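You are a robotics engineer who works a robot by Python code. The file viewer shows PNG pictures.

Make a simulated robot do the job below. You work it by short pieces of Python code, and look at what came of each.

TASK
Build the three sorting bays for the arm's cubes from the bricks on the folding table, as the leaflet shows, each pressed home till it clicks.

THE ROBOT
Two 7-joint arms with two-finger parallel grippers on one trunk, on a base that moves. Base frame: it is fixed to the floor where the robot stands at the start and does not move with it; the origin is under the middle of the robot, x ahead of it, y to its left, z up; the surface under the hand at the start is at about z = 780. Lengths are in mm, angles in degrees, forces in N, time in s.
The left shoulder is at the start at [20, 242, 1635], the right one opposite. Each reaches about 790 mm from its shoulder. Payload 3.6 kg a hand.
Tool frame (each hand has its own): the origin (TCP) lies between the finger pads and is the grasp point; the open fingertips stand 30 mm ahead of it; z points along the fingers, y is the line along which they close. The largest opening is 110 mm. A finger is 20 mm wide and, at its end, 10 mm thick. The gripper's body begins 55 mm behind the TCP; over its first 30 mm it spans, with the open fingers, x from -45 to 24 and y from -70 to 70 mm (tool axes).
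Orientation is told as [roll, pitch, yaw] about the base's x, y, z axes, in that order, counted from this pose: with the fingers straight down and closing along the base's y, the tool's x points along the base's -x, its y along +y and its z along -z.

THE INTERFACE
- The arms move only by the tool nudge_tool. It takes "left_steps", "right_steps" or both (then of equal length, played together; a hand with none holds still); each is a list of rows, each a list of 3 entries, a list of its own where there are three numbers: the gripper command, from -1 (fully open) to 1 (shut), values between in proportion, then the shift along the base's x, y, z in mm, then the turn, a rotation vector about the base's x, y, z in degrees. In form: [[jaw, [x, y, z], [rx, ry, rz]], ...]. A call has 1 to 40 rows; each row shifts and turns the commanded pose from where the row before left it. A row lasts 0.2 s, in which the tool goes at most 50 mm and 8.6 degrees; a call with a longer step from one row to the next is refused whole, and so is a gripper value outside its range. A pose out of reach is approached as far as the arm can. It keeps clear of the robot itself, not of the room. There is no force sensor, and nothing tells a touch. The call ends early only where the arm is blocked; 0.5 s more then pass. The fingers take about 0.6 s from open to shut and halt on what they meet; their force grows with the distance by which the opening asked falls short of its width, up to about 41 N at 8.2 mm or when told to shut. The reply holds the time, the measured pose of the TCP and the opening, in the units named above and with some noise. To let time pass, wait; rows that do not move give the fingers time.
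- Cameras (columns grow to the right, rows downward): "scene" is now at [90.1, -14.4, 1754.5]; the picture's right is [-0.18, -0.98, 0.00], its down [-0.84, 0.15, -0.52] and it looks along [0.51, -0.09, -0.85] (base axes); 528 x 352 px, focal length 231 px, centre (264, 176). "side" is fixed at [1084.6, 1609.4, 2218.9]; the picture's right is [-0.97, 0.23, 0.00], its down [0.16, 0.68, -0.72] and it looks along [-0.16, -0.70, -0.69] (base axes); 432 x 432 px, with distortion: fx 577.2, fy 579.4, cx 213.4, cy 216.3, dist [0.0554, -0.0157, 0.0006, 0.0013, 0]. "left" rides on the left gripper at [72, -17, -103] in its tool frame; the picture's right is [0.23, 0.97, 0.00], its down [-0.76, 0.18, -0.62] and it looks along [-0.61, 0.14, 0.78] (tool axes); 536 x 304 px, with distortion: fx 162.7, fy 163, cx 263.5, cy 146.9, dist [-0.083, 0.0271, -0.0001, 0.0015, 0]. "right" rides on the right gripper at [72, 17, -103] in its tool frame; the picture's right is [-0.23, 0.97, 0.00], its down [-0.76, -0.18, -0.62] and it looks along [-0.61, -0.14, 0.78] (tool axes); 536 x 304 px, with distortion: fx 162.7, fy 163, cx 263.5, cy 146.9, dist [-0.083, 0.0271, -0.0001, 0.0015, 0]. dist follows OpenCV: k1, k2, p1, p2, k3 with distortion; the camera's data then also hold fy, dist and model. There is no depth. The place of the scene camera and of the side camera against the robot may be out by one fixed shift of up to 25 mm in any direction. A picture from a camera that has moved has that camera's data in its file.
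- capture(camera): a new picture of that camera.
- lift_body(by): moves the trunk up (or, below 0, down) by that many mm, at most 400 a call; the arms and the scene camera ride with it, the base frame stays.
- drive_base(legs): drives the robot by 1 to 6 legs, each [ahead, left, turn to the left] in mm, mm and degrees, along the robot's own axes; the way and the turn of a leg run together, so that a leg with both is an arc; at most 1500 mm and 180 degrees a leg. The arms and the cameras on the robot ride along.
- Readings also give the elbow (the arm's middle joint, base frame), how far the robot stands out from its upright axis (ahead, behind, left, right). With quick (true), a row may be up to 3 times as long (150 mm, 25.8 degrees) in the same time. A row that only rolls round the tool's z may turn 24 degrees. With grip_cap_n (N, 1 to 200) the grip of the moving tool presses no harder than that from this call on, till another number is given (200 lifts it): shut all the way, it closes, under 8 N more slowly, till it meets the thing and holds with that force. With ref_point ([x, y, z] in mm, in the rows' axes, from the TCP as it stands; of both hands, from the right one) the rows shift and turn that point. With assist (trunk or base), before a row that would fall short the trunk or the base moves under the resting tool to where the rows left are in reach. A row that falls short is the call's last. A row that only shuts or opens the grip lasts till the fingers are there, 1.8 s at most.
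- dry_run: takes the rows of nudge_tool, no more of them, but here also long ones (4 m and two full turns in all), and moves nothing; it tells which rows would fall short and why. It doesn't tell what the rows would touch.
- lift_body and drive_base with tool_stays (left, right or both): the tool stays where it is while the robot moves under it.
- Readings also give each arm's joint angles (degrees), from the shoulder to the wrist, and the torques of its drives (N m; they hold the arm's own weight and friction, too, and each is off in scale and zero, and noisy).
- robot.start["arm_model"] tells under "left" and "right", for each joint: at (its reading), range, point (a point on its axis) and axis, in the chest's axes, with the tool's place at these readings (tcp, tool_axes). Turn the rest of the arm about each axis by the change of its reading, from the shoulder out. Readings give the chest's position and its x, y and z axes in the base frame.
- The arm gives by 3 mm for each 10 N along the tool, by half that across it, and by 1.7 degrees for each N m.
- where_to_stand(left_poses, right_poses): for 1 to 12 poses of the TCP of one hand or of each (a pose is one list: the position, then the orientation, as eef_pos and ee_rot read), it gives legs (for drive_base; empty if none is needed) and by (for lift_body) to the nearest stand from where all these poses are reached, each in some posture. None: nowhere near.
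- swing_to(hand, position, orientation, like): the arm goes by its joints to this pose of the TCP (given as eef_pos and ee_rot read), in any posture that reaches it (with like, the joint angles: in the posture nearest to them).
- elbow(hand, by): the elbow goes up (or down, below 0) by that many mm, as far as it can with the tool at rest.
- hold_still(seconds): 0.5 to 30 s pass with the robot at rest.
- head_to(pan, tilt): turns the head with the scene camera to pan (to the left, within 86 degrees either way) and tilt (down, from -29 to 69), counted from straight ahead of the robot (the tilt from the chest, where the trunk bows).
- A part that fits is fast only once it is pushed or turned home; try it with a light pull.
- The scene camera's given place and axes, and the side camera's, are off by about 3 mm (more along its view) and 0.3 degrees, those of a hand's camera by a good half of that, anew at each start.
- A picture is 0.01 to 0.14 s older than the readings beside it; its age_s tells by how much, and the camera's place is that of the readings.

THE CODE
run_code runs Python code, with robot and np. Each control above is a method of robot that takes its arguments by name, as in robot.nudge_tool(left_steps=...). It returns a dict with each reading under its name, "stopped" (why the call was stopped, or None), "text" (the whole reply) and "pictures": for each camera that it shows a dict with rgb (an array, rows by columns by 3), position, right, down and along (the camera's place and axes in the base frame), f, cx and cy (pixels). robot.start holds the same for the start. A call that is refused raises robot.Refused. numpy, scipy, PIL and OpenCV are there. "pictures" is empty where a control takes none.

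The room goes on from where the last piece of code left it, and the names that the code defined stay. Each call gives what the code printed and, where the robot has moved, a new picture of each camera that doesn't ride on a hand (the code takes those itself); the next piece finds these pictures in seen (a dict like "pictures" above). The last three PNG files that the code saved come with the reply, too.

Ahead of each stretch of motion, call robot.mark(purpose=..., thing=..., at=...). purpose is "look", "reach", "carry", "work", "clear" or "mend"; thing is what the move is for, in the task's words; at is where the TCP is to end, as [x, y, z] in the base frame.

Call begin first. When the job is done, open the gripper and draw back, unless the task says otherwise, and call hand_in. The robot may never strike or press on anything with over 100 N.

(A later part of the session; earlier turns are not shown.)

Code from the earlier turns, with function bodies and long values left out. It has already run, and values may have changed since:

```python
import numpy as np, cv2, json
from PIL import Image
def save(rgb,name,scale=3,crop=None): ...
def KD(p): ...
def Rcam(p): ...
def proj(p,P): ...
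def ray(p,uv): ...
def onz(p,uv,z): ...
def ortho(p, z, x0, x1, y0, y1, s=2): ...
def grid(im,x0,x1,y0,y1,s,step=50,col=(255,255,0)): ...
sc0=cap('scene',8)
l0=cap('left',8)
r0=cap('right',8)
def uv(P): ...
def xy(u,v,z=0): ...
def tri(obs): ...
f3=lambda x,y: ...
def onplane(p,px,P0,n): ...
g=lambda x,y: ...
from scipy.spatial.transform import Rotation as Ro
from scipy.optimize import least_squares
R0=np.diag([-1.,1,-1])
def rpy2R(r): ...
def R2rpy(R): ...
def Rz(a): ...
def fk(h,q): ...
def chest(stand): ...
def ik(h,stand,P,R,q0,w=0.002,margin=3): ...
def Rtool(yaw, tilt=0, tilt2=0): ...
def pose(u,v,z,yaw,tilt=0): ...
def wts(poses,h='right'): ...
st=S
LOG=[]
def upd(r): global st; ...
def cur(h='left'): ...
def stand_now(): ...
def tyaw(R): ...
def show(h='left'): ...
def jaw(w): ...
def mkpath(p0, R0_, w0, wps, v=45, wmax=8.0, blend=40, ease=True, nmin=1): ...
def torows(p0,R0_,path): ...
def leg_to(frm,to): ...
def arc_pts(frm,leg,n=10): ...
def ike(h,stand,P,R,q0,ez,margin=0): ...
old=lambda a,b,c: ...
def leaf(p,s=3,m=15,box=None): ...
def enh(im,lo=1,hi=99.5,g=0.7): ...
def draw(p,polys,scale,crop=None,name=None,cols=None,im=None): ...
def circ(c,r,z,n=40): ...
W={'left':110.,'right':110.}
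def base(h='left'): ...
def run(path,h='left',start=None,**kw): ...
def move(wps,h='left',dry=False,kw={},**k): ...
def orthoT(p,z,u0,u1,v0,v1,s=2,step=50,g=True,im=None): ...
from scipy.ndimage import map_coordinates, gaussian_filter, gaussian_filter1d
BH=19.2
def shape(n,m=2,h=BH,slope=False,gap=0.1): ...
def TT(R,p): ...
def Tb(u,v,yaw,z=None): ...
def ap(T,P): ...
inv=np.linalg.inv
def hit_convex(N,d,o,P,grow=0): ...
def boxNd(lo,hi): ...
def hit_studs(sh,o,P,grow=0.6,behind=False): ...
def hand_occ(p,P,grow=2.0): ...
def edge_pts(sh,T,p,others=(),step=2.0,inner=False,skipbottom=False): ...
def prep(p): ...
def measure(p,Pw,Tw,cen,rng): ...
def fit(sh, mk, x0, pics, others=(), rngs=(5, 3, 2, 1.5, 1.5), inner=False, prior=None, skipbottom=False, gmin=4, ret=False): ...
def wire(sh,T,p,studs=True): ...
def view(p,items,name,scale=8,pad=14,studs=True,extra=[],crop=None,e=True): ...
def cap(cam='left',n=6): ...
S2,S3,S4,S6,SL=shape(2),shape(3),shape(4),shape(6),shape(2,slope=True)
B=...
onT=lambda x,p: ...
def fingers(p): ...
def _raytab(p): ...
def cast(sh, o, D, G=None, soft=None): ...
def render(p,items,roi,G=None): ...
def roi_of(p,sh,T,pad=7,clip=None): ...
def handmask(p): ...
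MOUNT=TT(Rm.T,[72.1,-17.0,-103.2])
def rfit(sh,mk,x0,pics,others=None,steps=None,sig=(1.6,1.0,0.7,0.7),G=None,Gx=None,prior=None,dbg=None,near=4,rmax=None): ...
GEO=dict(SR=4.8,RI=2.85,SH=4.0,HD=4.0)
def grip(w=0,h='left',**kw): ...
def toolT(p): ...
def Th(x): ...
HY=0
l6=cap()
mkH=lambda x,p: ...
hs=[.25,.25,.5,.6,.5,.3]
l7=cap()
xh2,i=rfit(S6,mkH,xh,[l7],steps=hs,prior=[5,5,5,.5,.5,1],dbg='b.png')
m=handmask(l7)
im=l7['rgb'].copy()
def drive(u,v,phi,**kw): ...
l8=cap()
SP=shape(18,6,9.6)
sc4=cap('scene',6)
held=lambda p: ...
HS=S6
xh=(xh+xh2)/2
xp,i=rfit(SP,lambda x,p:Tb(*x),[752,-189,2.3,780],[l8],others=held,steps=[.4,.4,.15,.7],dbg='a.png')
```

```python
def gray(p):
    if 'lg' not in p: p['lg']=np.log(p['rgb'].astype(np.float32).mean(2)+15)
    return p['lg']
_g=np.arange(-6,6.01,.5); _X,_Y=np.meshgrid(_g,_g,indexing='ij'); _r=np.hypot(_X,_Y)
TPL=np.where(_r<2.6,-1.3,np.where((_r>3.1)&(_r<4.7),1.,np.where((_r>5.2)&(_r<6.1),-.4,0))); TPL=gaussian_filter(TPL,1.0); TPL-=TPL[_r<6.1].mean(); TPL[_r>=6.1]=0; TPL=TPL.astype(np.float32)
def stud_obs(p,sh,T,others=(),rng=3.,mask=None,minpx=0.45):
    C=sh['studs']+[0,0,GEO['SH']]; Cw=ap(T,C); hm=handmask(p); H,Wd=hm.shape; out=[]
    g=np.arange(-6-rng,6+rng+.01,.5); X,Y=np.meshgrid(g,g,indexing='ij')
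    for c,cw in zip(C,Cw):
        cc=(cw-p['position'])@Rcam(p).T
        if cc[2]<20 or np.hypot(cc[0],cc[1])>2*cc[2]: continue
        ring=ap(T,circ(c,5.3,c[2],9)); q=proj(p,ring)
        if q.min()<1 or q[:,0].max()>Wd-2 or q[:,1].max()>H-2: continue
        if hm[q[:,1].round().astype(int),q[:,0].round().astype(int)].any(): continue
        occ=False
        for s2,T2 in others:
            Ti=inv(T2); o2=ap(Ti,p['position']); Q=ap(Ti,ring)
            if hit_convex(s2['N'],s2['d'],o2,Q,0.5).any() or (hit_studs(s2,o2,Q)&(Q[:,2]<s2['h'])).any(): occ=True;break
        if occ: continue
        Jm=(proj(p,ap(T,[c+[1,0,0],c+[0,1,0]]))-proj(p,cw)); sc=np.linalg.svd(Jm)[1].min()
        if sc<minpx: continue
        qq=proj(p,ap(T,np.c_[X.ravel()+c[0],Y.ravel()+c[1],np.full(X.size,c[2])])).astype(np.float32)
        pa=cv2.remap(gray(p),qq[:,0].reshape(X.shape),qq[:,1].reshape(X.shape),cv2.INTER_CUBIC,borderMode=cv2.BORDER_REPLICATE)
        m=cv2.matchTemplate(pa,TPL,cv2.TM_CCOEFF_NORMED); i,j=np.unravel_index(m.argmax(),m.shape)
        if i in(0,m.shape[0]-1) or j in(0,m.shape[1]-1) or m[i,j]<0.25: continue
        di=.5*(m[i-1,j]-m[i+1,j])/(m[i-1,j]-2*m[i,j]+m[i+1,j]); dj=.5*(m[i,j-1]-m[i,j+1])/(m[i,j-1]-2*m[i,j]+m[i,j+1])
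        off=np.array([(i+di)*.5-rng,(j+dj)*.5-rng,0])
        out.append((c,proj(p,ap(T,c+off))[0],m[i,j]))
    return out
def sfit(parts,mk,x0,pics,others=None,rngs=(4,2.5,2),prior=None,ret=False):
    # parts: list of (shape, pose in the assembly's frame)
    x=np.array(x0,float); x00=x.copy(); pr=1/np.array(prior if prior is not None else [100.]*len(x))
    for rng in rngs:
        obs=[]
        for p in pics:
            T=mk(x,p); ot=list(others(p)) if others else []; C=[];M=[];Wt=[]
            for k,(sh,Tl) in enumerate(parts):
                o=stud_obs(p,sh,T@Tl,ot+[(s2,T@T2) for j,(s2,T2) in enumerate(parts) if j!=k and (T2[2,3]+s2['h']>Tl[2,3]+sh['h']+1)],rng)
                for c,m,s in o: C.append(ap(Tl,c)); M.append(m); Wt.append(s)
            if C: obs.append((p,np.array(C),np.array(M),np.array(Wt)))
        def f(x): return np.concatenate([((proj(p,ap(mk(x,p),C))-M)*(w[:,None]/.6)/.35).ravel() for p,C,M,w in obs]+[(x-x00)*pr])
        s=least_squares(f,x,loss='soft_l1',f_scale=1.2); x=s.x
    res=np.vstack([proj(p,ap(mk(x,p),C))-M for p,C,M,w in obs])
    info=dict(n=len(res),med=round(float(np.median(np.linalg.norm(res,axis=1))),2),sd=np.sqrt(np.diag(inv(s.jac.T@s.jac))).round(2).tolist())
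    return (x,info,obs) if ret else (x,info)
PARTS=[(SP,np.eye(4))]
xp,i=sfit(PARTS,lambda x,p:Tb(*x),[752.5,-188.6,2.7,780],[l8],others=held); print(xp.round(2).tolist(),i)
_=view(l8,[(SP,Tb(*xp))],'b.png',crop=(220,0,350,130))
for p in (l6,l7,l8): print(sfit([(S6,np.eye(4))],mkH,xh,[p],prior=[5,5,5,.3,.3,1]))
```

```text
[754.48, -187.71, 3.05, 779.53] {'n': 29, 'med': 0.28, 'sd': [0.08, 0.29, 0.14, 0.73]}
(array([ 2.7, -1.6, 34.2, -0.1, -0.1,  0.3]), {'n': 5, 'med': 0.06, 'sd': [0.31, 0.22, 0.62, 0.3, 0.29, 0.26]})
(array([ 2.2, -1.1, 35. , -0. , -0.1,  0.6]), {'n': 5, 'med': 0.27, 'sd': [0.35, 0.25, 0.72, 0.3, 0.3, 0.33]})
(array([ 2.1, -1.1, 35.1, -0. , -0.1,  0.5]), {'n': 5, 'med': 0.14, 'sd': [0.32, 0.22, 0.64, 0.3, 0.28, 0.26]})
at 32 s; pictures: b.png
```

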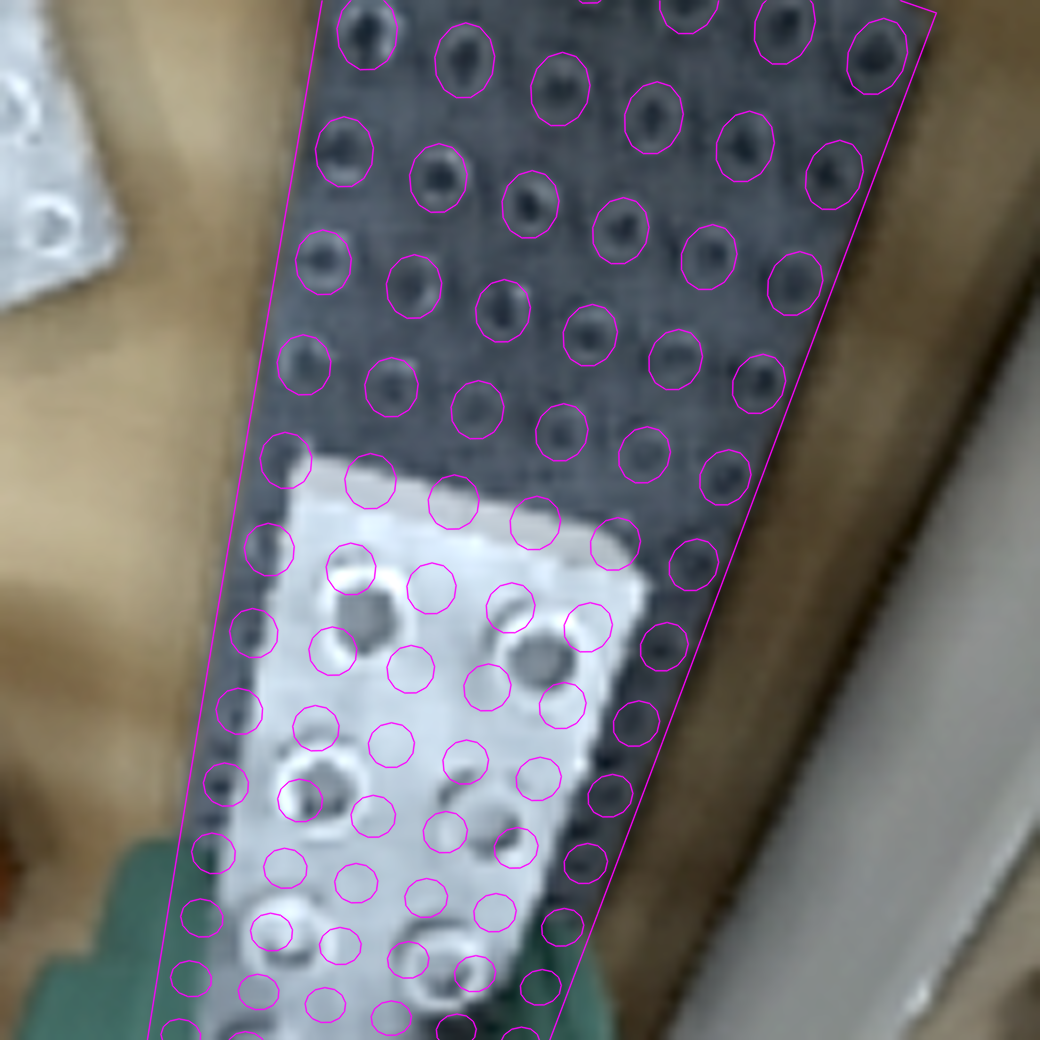

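```python
PH=9.6
def slot(x,y,layer,yaw=0): return TT(Rz(yaw),[x,y,PH+layer*BH])
def yawof(R): return np.degrees(np.arctan2(R[1,0],R[0,0]))
def wrap(a): return (a+180)%360-180
def delta(p,Tp,Ts):
    # brick -> slot: shift of the brick's bottom centre (base frame), yaw turn, and the brick's place
    Tc=toolT(p)@Th(xh); Tt=Tp@Ts
    return Tt[:3,3]-Tc[:3,3], wrap(yawof(Tt[:3,:3])-yawof(Tc[:3,:3])), Tc
def target(p,Tp,Ts,above,level=True):
    d,dy,Tc=delta(p,Tp,Ts); P,R=p['Ttool'][:3,3],p['Ttool'][:3,:3]
    Rn=Rz(dy)@R
    if level: Rn=Rtool(tyaw(Rn)[2])
    dR=Rn@R.T
    return Tc[:3,3]+d+[0,0,above]+dR@(P-Tc[:3,3]),Rn
SLOT=slot(0,-32,0)
P,R=target(l8,Tb(*xp),SLOT,13); print(uv(P),tyaw(R))
r=move([(P+[0,0,40],R,0),(P,R,0)],v=35); show()
l9=cap()
xp9,i=sfit(PARTS,lambda x,p:Tb(*x),xp,[l9],others=held); print(xp9.round(2).tolist(),i)
x6,i=sfit(PARTS,lambda x,p:Tb(*x[:4])@TT(Ro.from_euler('xy',x[4:],degrees=True).as_matrix(),[0,0,0]),np.r_[xp9,0,0],[l9],others=held); print(x6.round(2).tolist(),i)
print(sfit([(S6,np.eye(4))],mkH,xh,[l9],prior=[5,5,5,.3,.3,1]))
print(rfit(S6,mkH,xh,[l9],steps=hs,prior=[5,5,5,.3,.3,1]))
d,dy,Tc=delta(l9,Tb(*xp9),SLOT); print(uv(d),dy)
_=view(l9,[(SP,Tb(*xp9)),held(l9)[0]],'a.png',crop=(190,0,420,180))
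save(l9['rgb'],'b.png',3)
```

```text
[ 757.5 -216.2  837.6] [0.  0.  3.5]
t 33.9 stopped None left tcp [ 757.5 -215.7  836.4] rot [-0.1  0.2  3.5] w 30.2 elbow [ 697.5   66.8 1040.7] q [-2.3, 38.7, 4.1, 97.4, 75.6, -111.9, 121.6] stand [ 260.8   38.4  -80.1 -349.5]
[754.05, -185.45, 3.0, 778.62] {'n': 25, 'med': 0.19, 'sd': [0.04, 0.12, 0.08, 0.22]}
[754.03, -185.56, 3.02, 778.69, -0.32, 0.15] {'n': 25, 'med': 0.17, 'sd': [0.07, 0.21, 0.08, 0.48, 0.51, 0.29]}
(array([ 2.3, -1.2, 34.8, -0. , -0.1,  0.4]), {'n': 5, 'med': 0.12, 'sd': [0.33, 0.22, 0.65, 0.3, 0.29, 0.28]})
(array([ 2.2, -1.2, 35.8,  0. , -0.2,  0.3]), {'r2': 0.81, 'sd': [0.16, 0.14, 0.31, 0.26, 0.21, 0.16], 'last': 0.03})
[ -0.8   0.6 -13.8] -0.2762001475014415
at 34 s; pictures: scene, side, a.png, b.png
```

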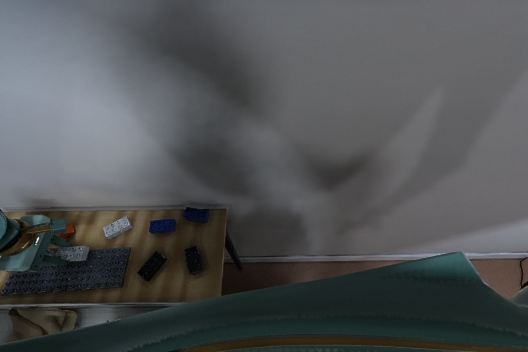

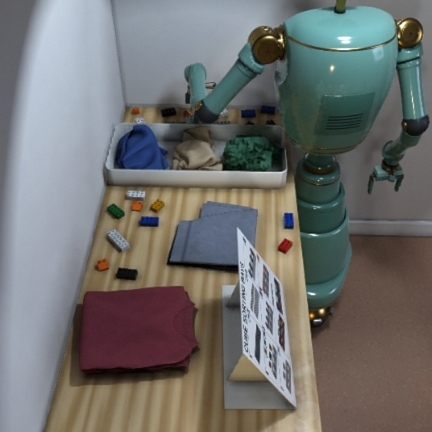

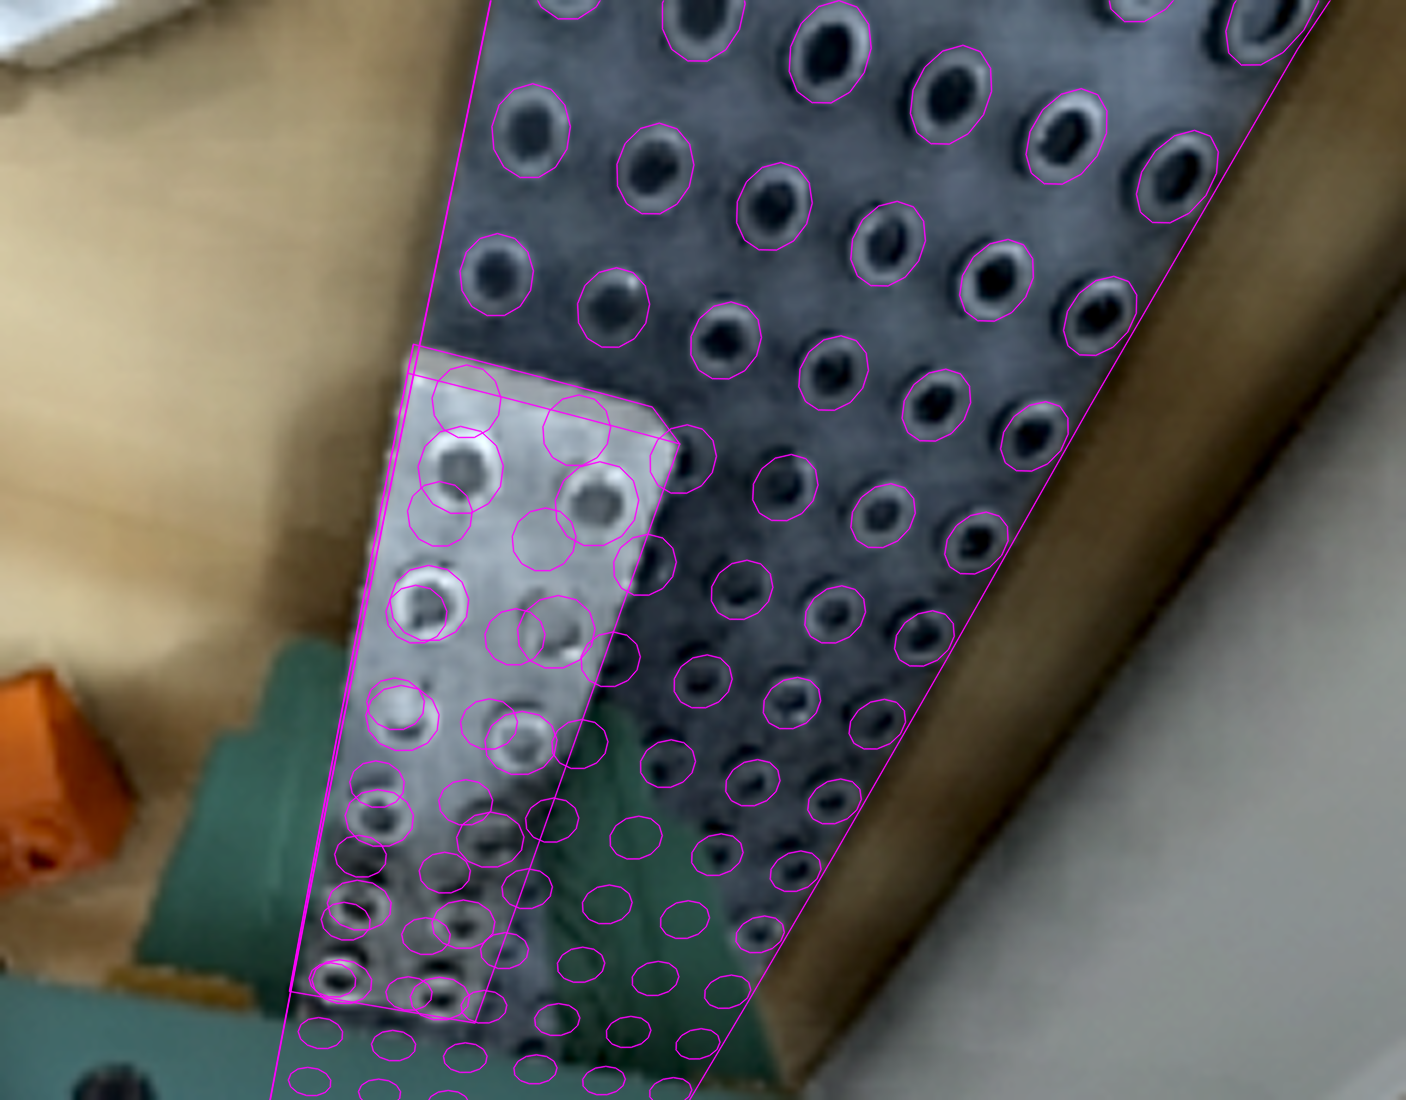

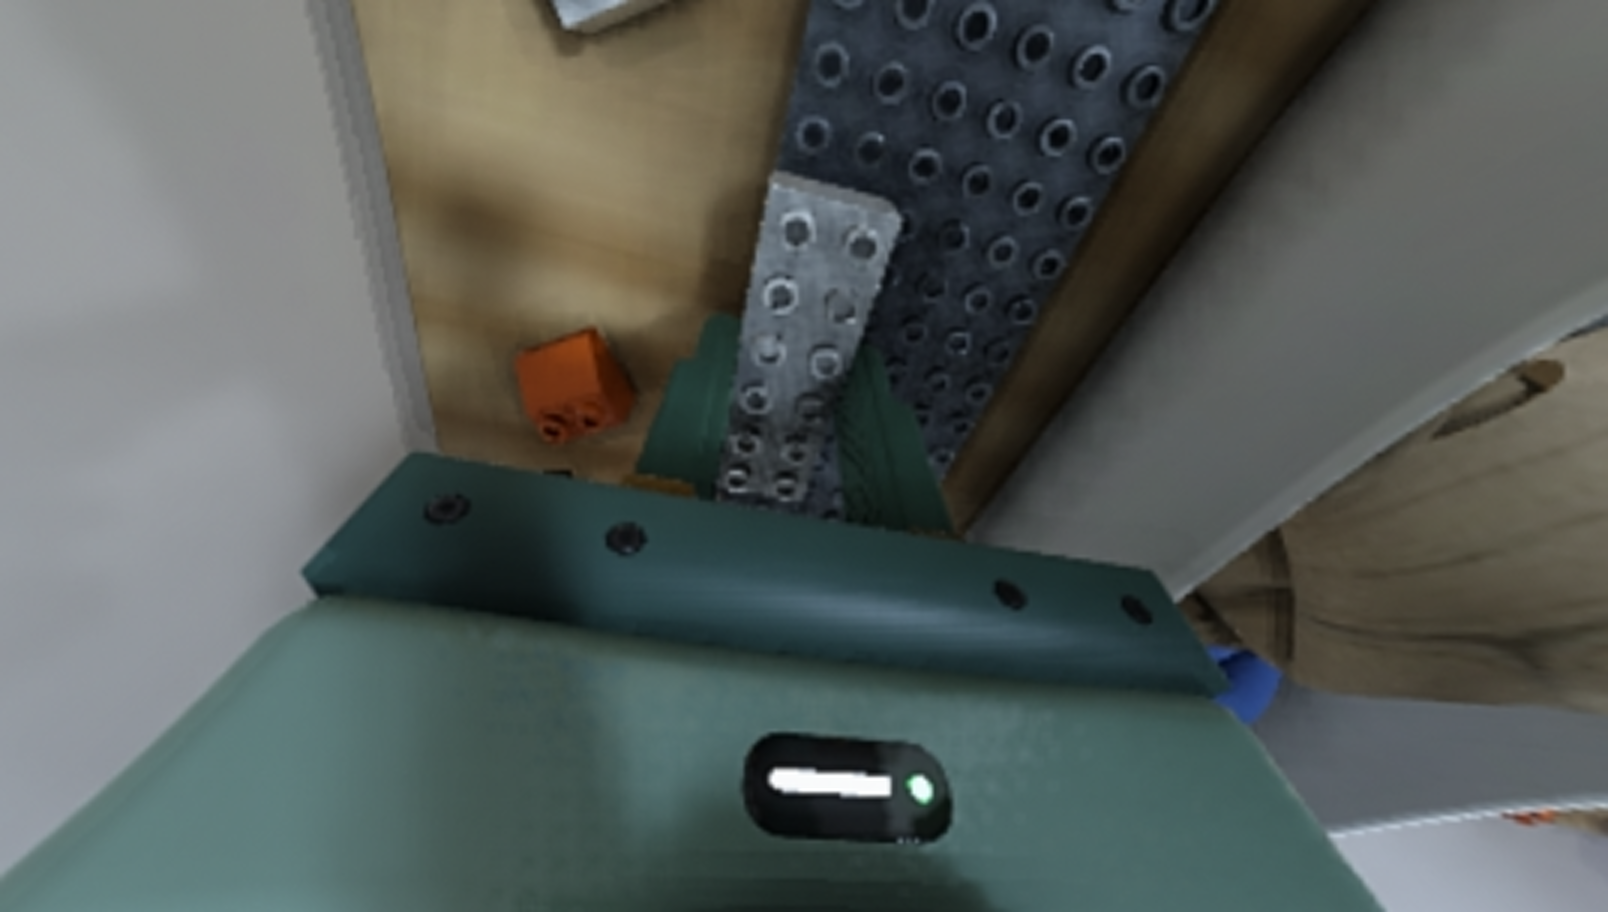

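```python
def step(d,dyaw=0,n=None,w=None,ref=None,rot=None,**kw):
    d=np.array(d,float); n=n or max(1,int(np.ceil(np.linalg.norm(d)/8)))
    rv=np.array([0,0,dyaw],float) if rot is None else np.array(rot,float)
    w=W['left'] if w is None else w
    r=upd(robot.nudge_tool(left_steps=[[jaw(w),[float(x) for x in d/n],[float(x) for x in rv/n]]]*n,**kw)); W['left']=w
    if r['stopped']: print('STOPPED',r['stopped'])
    return r
def force():
    q=np.array(st['left_joint angles']); p,R,pts,axs=fk('left',q); J=np.cross(axs,p-pts)/1000
    return J,np.array(st['left_joint torques'])
def gauge(name=None,hfit=True,crop=(150,0,420,180)):
    global xp,xh,pg
    p=pg=cap()
    if hfit:
        x,i=rfit(HS,mkH,xh,[p],steps=hs,prior=[3,3,3,1,2,1],sig=(1.0,.7,.7)); print(' held',x.round(2).tolist(),i['r2'])
    else: x=xh
    hl=lambda p:[(HS,toolT(p)@Th(x))]
    xp,i=sfit(PARTS,lambda x,p:Tb(*x),xp,[p],others=hl); 
    Tc=toolT(p)@Th(x); rel=inv(Tb(*xp)@SLOT)@Tc
    print(' plate',xp.round(2).tolist(),i['n'],i['med'],'| brick off slot',rel[:3,3].round(2).tolist(),Ro.from_matrix(rel[:3,:3]).as_euler('xyz',degrees=True).round(2).tolist(),'| tcp',uv(cur()[0]),tyaw(cur()[1]),'cam tcp',uv(toolT(p)[:3,3]),'w',st['left_grip_width'],'tq',st['left_joint torques'])
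    if name: view(p,[(s,Tb(*xp)@T) for s,T in PARTS]+[(HS,Tc)],name,crop=crop)
    return rel
xp=xp9; xh=np.array([2.2,-1.15,35.6,0,-.1,.3])
d,dy,Tc=delta(l9,Tb(*xp9),SLOT); print(uv(d),dy,st['left_joint torques'])
step([d[0],d[1],-8],dy,n=2); gauge()
step([0,0,-5],n=2); gauge('a.png')
```

```text
[ -0.8   0.5 -13.9] -0.16263702620415188 [6.59, 10.27, 5.83, 5.8, 0.1, -0.07, -0.11]
 held [2.21, -1.32, 35.56, 0.33, -0.21, 0.35] 0.83
 plate [753.36, -184.38, 2.8, 779.16] 25 0.14 | brick off slot [-0.24, -0.35, 5.94] [-0.4, -0.04, -0.25] | tcp [ 757.1 -215.2  828.4] [-0.1  0.1  3. ] cam tcp [ 757.  -215.2  830.3] w 30.2 tq [5.83, 11.06, 5.85, 6.15, 0.14, 0.05, -0.11]
 held [2.13, -1.28, 35.78, 0.25, -0.1, 0.3] 0.84
 plate [752.8, -186.44, 2.92, 777.4] 25 0.15 | brick off slot [0.09, -0.14, 3.58] [-0.3, -0.15, -0.12] | tcp [ 757.7 -215.6  826.1] [-0.1  0.   3.1] cam tcp [ 756.6 -217.1  826.4] w 30.2 tq [5.49, 8.38, 4.13, 4.64, 0.26, 0.25, -0.13]
at 36 s; pictures: scene, side, a.png
```

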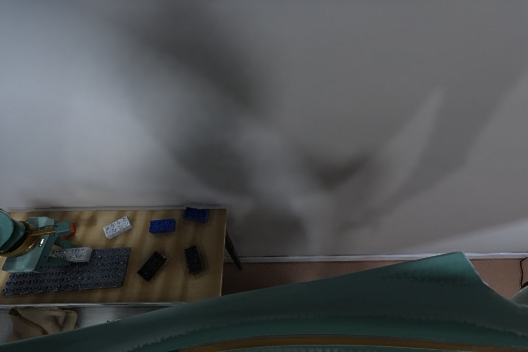

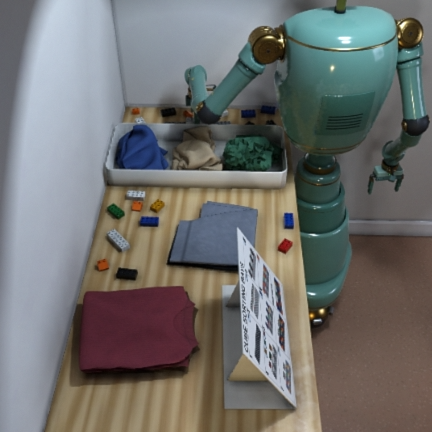

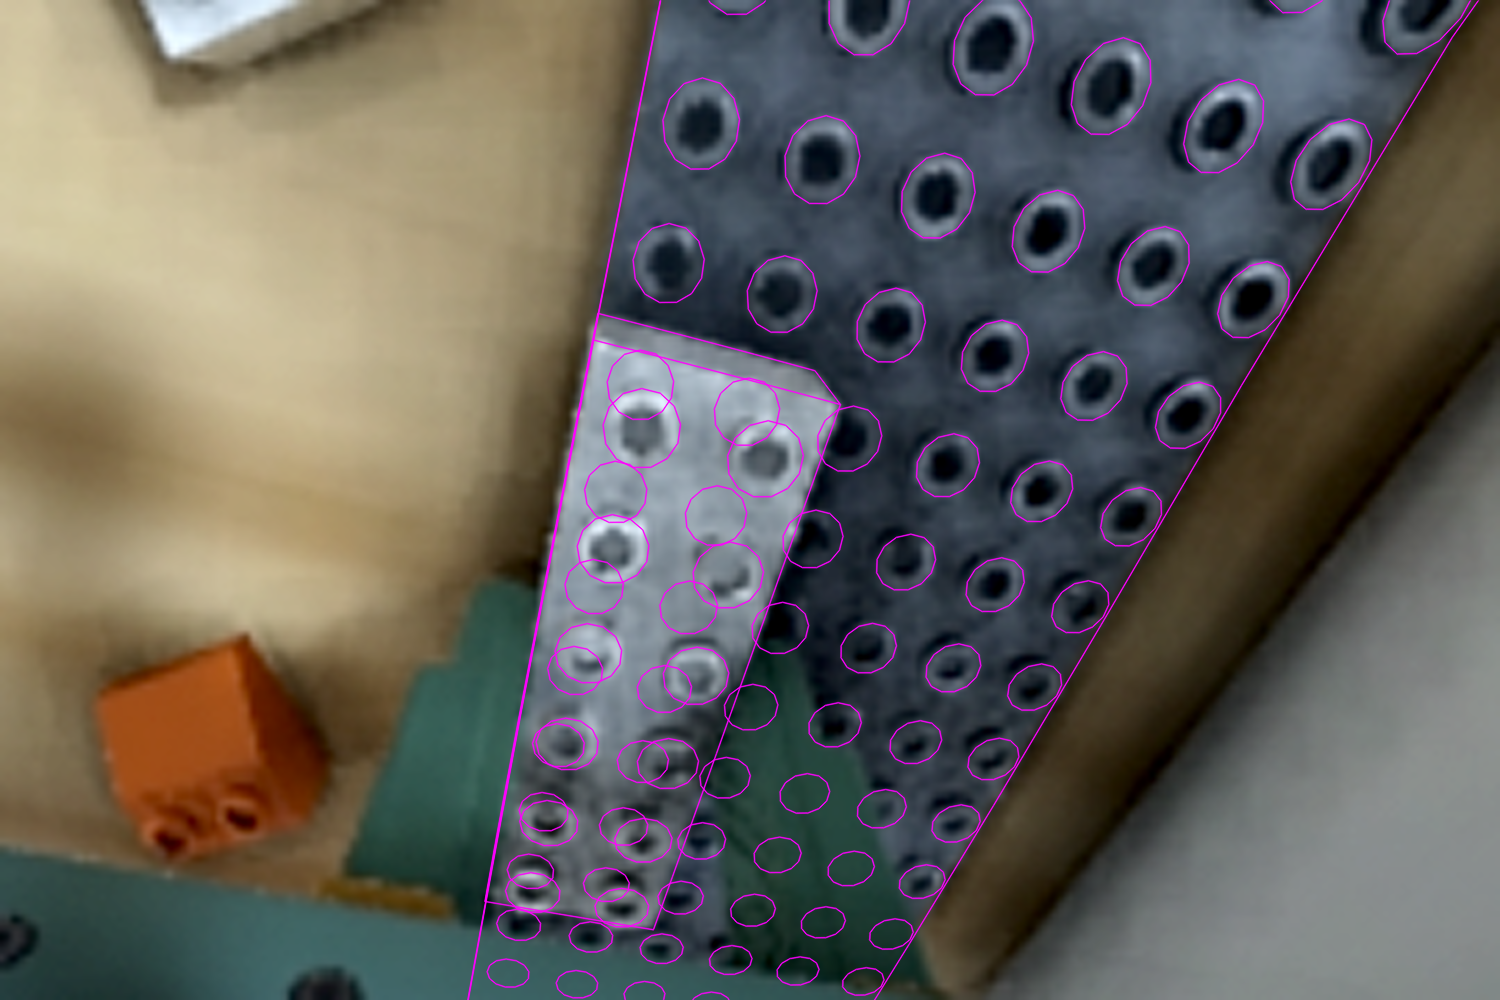

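```python
def fixpose(p):
    if 'Ttool' in p and 'pos0' not in p:
        p['pos0']=(p['position'],p['right'],p['down'],p['along']); Tc=p['Ttool']@MOUNT
        p['position']=Tc[:3,3]; p['right'],p['down'],p['along']=Tc[:3,0],Tc[:3,1],Tc[:3,2]
    return p
_cap1=cap
def cap(cam='left',n=6):
    p=_cap1(cam,n)
    return fixpose(p) if cam=='left' else p
step([0,0,-7],n=3); gauge()
```

```text
held [2.17, -1.36, 35.73, 0.55, -0.17, 0.38] 0.83
 plate [754.01, -184.97, 2.89, 777.22] 25 0.17 | brick off slot [0.09, -0.21, 3.15] [-0.65, -0.27, -0.17] | tcp [ 757.7 -215.6  825.7] [-0.1 -0.1  3.1] cam tcp [ 757.7 -215.6  825.7] w 30.2 tq [2.9, 5.02, 0.95, 0.76, 0.0, 0.66, -0.18]
at 37 s; pictures: scene, side
```

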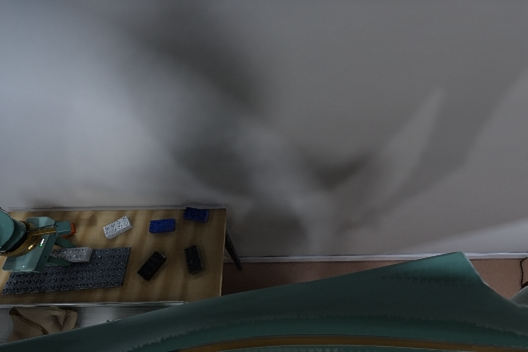

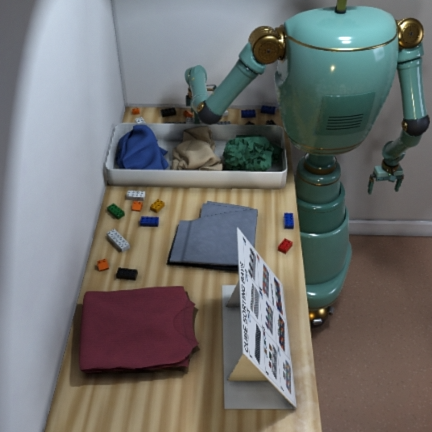

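```python
def Fest(t0,e=None):
    e=e or st; q=np.array(e['left_joint angles']); p,R,pts,axs=fk('left',q); J=np.cross(axs,p-pts)/1000
    dt=np.array(e['left_joint torques'])-t0
    return float(-(J[:4,2]@dt[:4])/(J[:4,2]@J[:4,2])),J[:,2].round(3).tolist(),(-dt/J[:,2])[:4].round(1)
t0=(np.array(LOG[-3]['left_joint torques'])+np.array(LOG[-4]['left_joint torques']))/2
for e in LOG[-4:]: print(e['left_eef_pos'],Fest(t0,e))
print(st['text'])
```

```text
[673.7, -407.9, 836.4] (0.010297819160610806, [0.323, 0.207, 0.208, 0.237, 0.0, 0.01, -0.0], array([-1.2,  1.9,  0. ,  0.7]))
[673.5, -407.4, 828.4] (-0.009986458894504387, [0.323, 0.206, 0.206, 0.239, 0.0, 0.01, -0.0], array([ 1.2, -1.9, -0. , -0.7]))
[674.0, -407.9, 826.1] (5.577455800442193, [0.323, 0.207, 0.201, 0.242, -0.0, 0.01, -0.0], array([ 2.2, 11. ,  8.5,  5.5]))
[674.0, -407.9, 825.7] (18.164519893186625, [0.324, 0.207, 0.2, 0.243, -0.0, 0.01, -0.0], array([10.2, 27.3, 24.5, 21.5]))
t: 36.6
left_eef_pos: [674.0, -407.9, 825.7]
left_ee_rot: [-0.1, -0.1, -12.2]
left_grip_width: 30.2
left_joint angles: [-1.8, 36.9, 4.1, 95.3, 72.8, -110.4, 118.9]
left_joint torques: [2.9, 5.02, 0.95, 0.76, 0.0, 0.66, -0.18]
left_elbow: [684.9, -119.2, 1034.3]
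right_eef_pos: [-79.3, -65.9, 567.3]
right_ee_rot: [0.2, 0.1, -95.3]
right_grip_width: 109.9
right_joint angles: [-25.6, 11.8, -0.1, 66.2, 28.2, -43.2, 3.5]
right_joint torques: [-1.66, 2.92, 1.65, 2.07, 0.01, 0.06, -0.02]
right_elbow: [-36.9, 76.4, 1006.4]
left joints allow a turn about the tool's z of: [290.0, -180.0]
trunk travel left (down, up): [-399.0, 364.0]
robot x, y, heading: [261.7, -31.7, -95.3]
stands out: [395.0, 288.0, 508.0, 405.0]
chest position: [256.8, -54.2, 1287.2]
chest axes: [[-0.0945, -0.9929, -0.0718], [0.9955, -0.0949, 0.0012], [-0.008, -0.0714, 0.9974]]
head pan, tilt: [-10.2, 58.7]
at 37 s; pictures: none, as the robot has not moved
```

```python
robot.mark(purpose='work',thing='white 2x6 brick',at=[float(x) for x in xy(757.7,-215.6,822)])
step([0,0,-12],n=3); gauge(); print(Fest(t0))
```

```text
held [2.15, -1.27, 35.64, 0.23, 0.11, 0.3] 0.85
 plate [752.82, -184.69, 2.82, 777.7] 25 0.17 | brick off slot [0.2, -0.18, 0.06] [-0.43, -0.29, -0.12] | tcp [ 756.4 -215.3  823. ] [-0.2 -0.4  3. ] cam tcp [ 756.4 -215.3  823. ] w 30.2 tq [-1.88, 0.51, -3.38, -3.85, 0.36, 1.15, -0.13]
(36.17563039597507, [0.326, 0.208, 0.198, 0.243, -0.0, 0.01, -0.0], array([24.8, 48.9, 46.5, 40.4]))
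at 37 s; pictures: scene, side
```

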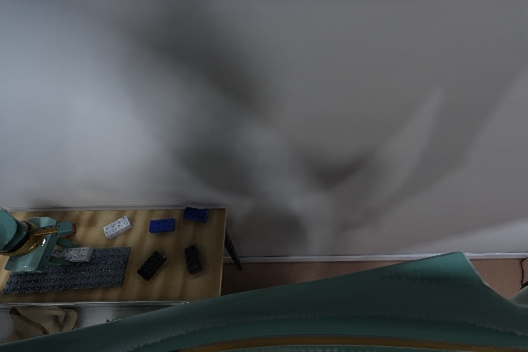

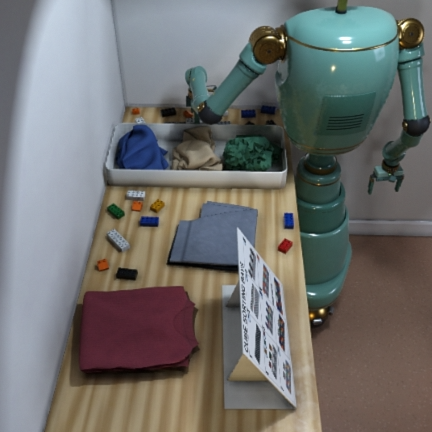

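```python
step([0,0,5],n=1); gauge(hfit=False); print(Fest(t0))
```

```text
plate [752.83, -184.81, 2.84, 777.7] 25 0.17 | brick off slot [0.16, -0.04, 0.09] [-0.2, -0.5, -0.14] | tcp [ 756.5 -215.4  823. ] [-0.2 -0.4  3. ] cam tcp [ 756.5 -215.4  823. ] w 30.2 tq [0.49, 4.46, 0.29, -0.51, -0.02, 0.97, -0.14]
(23.5526029951259, [0.325, 0.208, 0.199, 0.243, -0.001, 0.009, -0.0], array([17.6, 29.9, 27.9, 26.7]))
at 38 s; pictures: scene, side
```

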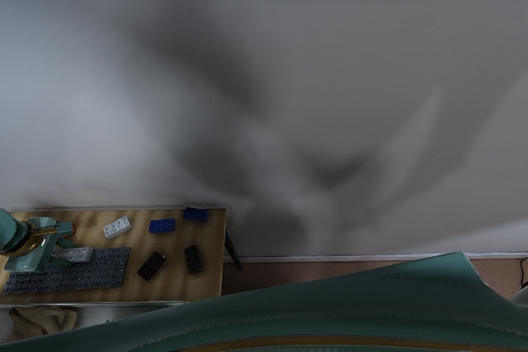

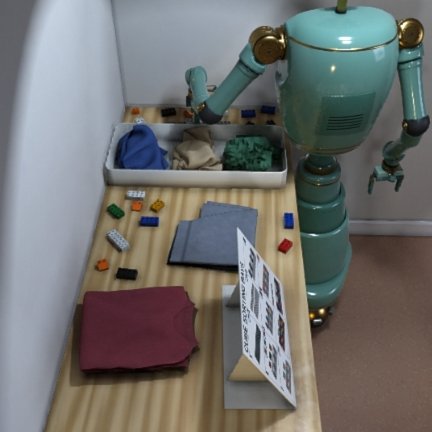

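```python
step([0,0,16.2],n=2); gauge(hfit=True); print(Fest(t0))
```

```text
held [2.18, -1.27, 35.64, 0.16, 0.2, 0.33] 0.83
 plate [752.11, -184.28, 2.99, 781.37] 25 0.2 | brick off slot [0.19, -0.17, -0.39] [-0.36, 0.4, -0.12] | tcp [ 756.2 -214.9  826.2] [-0.2  0.2  3.2] cam tcp [ 756.2 -214.9  826.2] w 30.2 tq [6.88, 11.25, 6.31, 5.95, 0.12, -0.09, -0.16]
(-1.729821294776642, [0.323, 0.205, 0.202, 0.242, 0.0, 0.01, -0.0], array([-2.1, -2.8, -2.3,  0.1]))
at 39 s; pictures: scene, side
```

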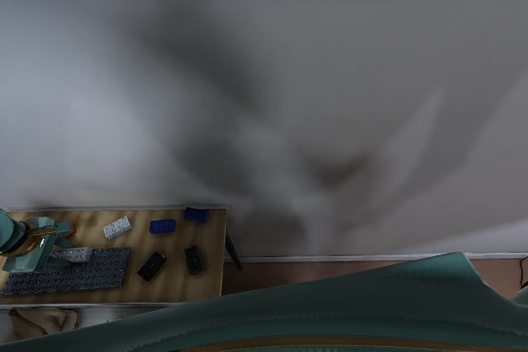

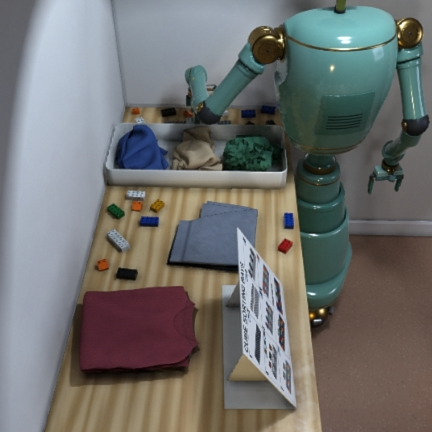

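```python
p=pg
Ti=inv(p['Ttool'])
def ontool(p,px,z):
    d=ray(p,px)@p['Ttool'][:3,:3]; o=ap(inv(p['Ttool']),p['position']); return o+d*((z-o[2])/d[:,2])[:,None]
print(ontool(p,[f3(412,453),f3(1153,570)],-55))
sd=seen['side']; cb=np.array(st['robot x, y, heading']); cb[2]=0
n=sd['position']-cb; n[2]=0; n/=np.linalg.norm(n)
print(uv(onplane(sd,[[318,160],[299,172],[339,172],[318,150],[296,200],[346,200]],cb,n)))
print(uv(st['chest position']))
PARTS.append((S6,SLOT))
step([0,0,-3.2],n=1)
robot.mark(purpose='clear',thing='white 2x6 brick',at=[float(x) for x in xy(757,-215,880)])
grip(42)
P,R=cur()
robot.mark(purpose='reach',thing='white 2x6 brick behind the plate',at=[float(x) for x in xy(993,-190,819)])
wp=[(P+[0,0,45],R,42),(xy(840,-190,935),Rtool(-22),50),(xy(935,-125,945),Rtool(-58),52)]
print(move(wp,dry=True))
r=move(wp); show()
l10=cap(); save(l10['rgb'],'a.png',3)
Image.fromarray(orthoT(l10,800,800,1130,-400,-80,3)).save('b.png')
```

```text
[[ 21.1 -57.7 -55. ]
 [ 21.7  57.2 -55. ]]
[[276.8  35.1 800.8]
 [342.5  21.9 727.4]
 [190.6  52.3 756.8]
 [282.8  33.9 848.6]
 [339.5  22.5 575.8]
 [142.5  62.  618.2]]
[ 262.3   14.1 1285.7]
every row is in reach
t 42.8 stopped None left tcp [ 933.4 -127.   942.5] rot [  0.    0.1 -57.8] w 52.6 elbow [ 754.7   96.7 1107.1] q [-9.8, 52.4, 33.0, 84.6, 94.5, -123.1, 40.8] stand [ 260.8   38.4  -80.1 -349.7]
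at 43 s; pictures: scene, side, a.png, b.png
```

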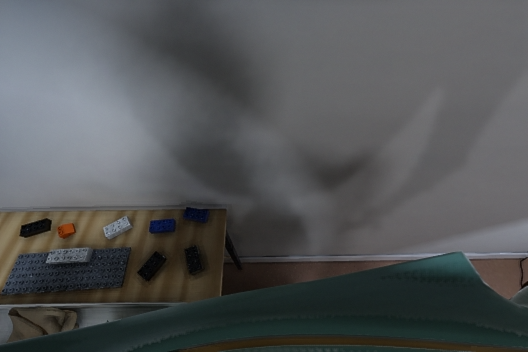

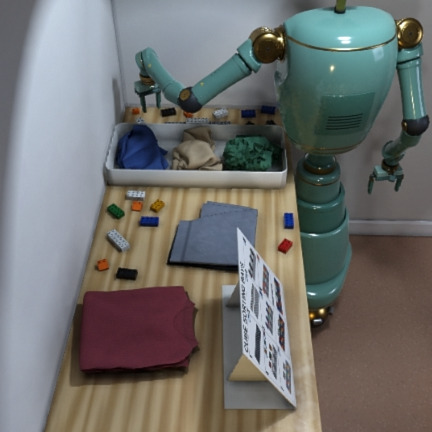

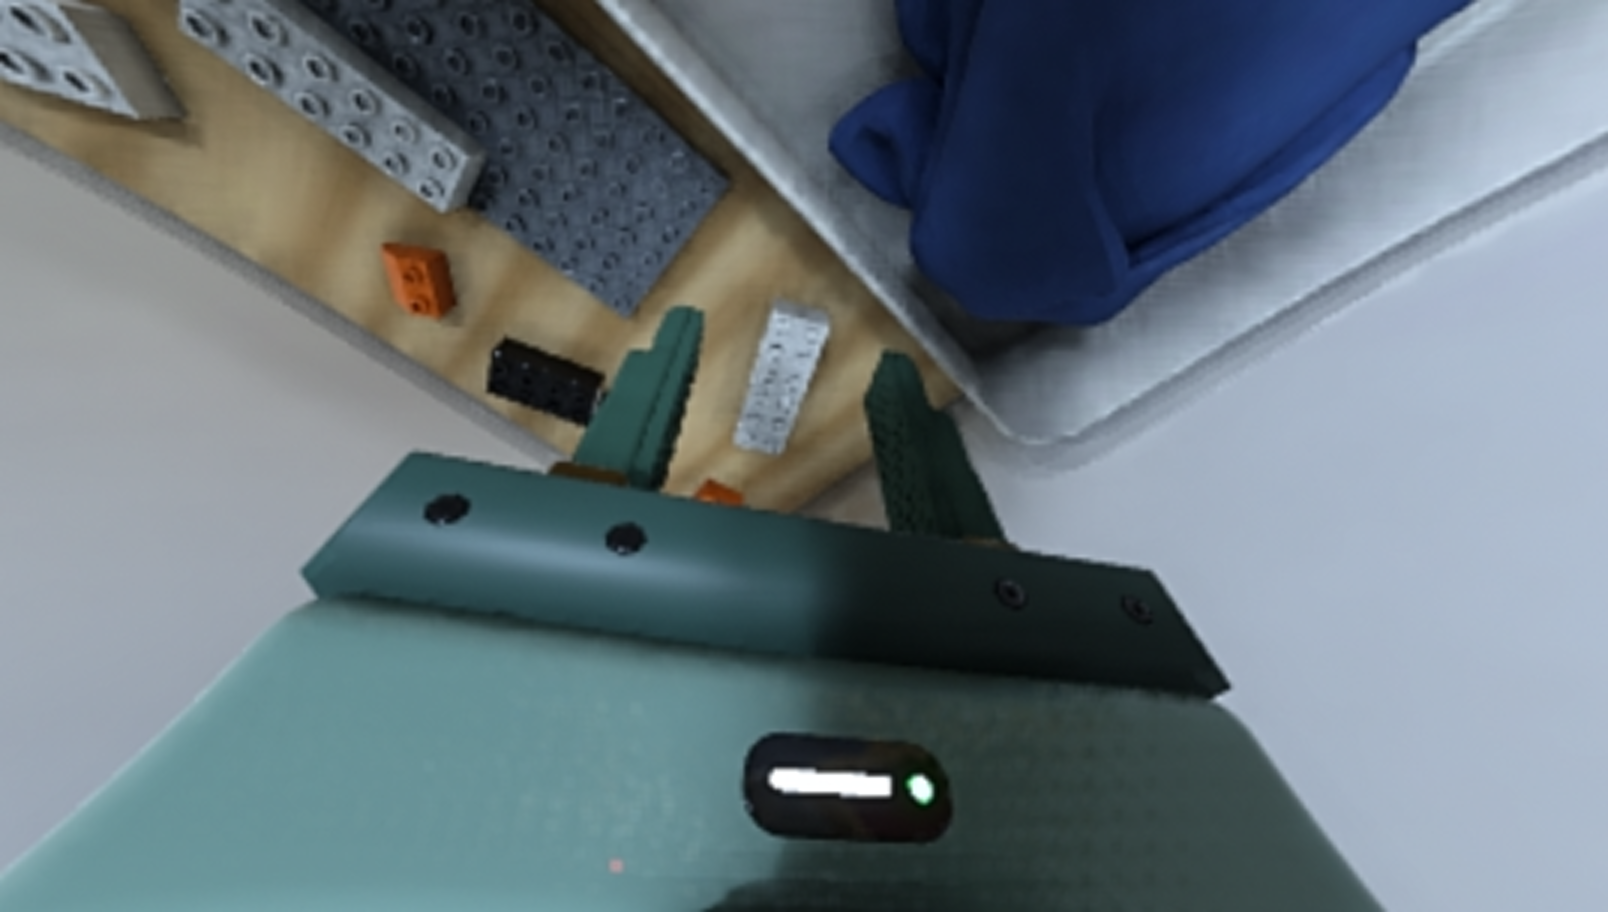

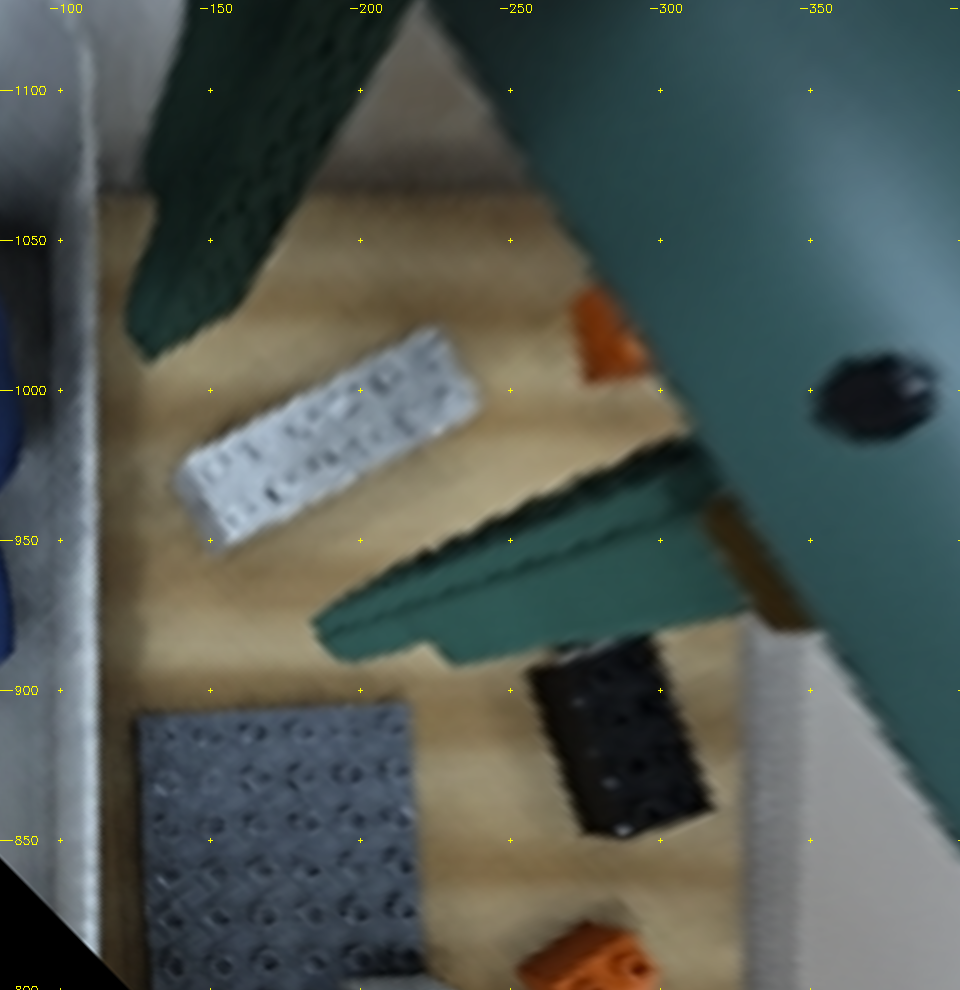

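```python
ZT=781.
def locate(k,p,x0=None,inner=False,z=False,fine=True):
    sh,xx=B[k]; xx=np.array(xx if x0 is None else x0,float)
    x,i=fit(sh,onT,xx,[p],inner=inner)
    if fine:
        x2,i2=rfit(sh,onT,x,[p],steps=[.3,.3,.4],sig=(1.0,.7),prior=[3,3,3]); print(k,x,i['n'],i['mad'],i['bias'],'->',x2,i2['r2'],i2['sd']); x=x2
    else: print(k,x,i)
    B[k][1]=x; return x
B.update({'w6C':[S6,(985,-192,-61)],'blackB':[S4,(889,-294,17)],'orD':[SL,(800,-287,25)],'orC':[SL,(1030,-295,0)],'w4B':[S4,(664,-290,32)],'blackC':[S4,(545,-190,58)],'blackD':[S4,(441,-205,-68)],'blueC':[S4,(541,-296,4)],'blueD':[S4,(452,-328,-9)],
          'yellow':[S3,(870,308,55)],'red':[S3,(424,481,50)],'blueB':[S4,(404,359,90)]})
for k in('w6C','blackB','orD'): locate(k,l10)
_=view(l10,[(B[k][0],Tb(*B[k][1])) for k in('w6C','blackB','orD')],'a.png')
print(sfit(PARTS,lambda x,p:Tb(*x),xp-[0,0,0,3.3],[l10]))
sd4=cap('side',6)
def tbl(z,u=362): return np.array([xy(u,-350,z),xy(u,600,z)])
draw(sd4,[tbl(780),tbl(755),circ(cb,77,745),circ(cb,60,790),circ(cb,100,600)],8,(270,110,370,240),'b.png',im=enh(sd4['rgb']))
print(uv(onz(l10,[f3(800,505),f3(870,465),f3(5,125),f3(540,455)],780)))
```

```text
w6C [ 986.1 -191.   -61.8] 130 0.14 -0.02 -> [ 985.7 -190.8  -61.8] 0.78 [0.35, 0.37, 0.51]
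blackB [ 884.9 -293.    19.3] 59 0.11 -0.52 -> [ 885.7 -293.2   18.5] 0.92 [0.26, 0.35, 0.93]
orD [ 798.1 -285.1   33.8] 65 0.27 -0.82 -> [ 797.7 -286.3   35.1] 0.87 [0.3, 0.38, 1.19]
(array([ 750.5, -184.8,    2.8,  776.7]), {'n': 56, 'med': 0.33, 'sd': [0.13, 0.17, 0.08, 0.32]})
[[1080.1 -262.7  780. ]
 [1086.2 -198.1  780. ]
 [ 643.4 -351.3  780. ]
 [ 911.  -362.3  780. ]]
at 43 s; pictures: a.png, b.png
```

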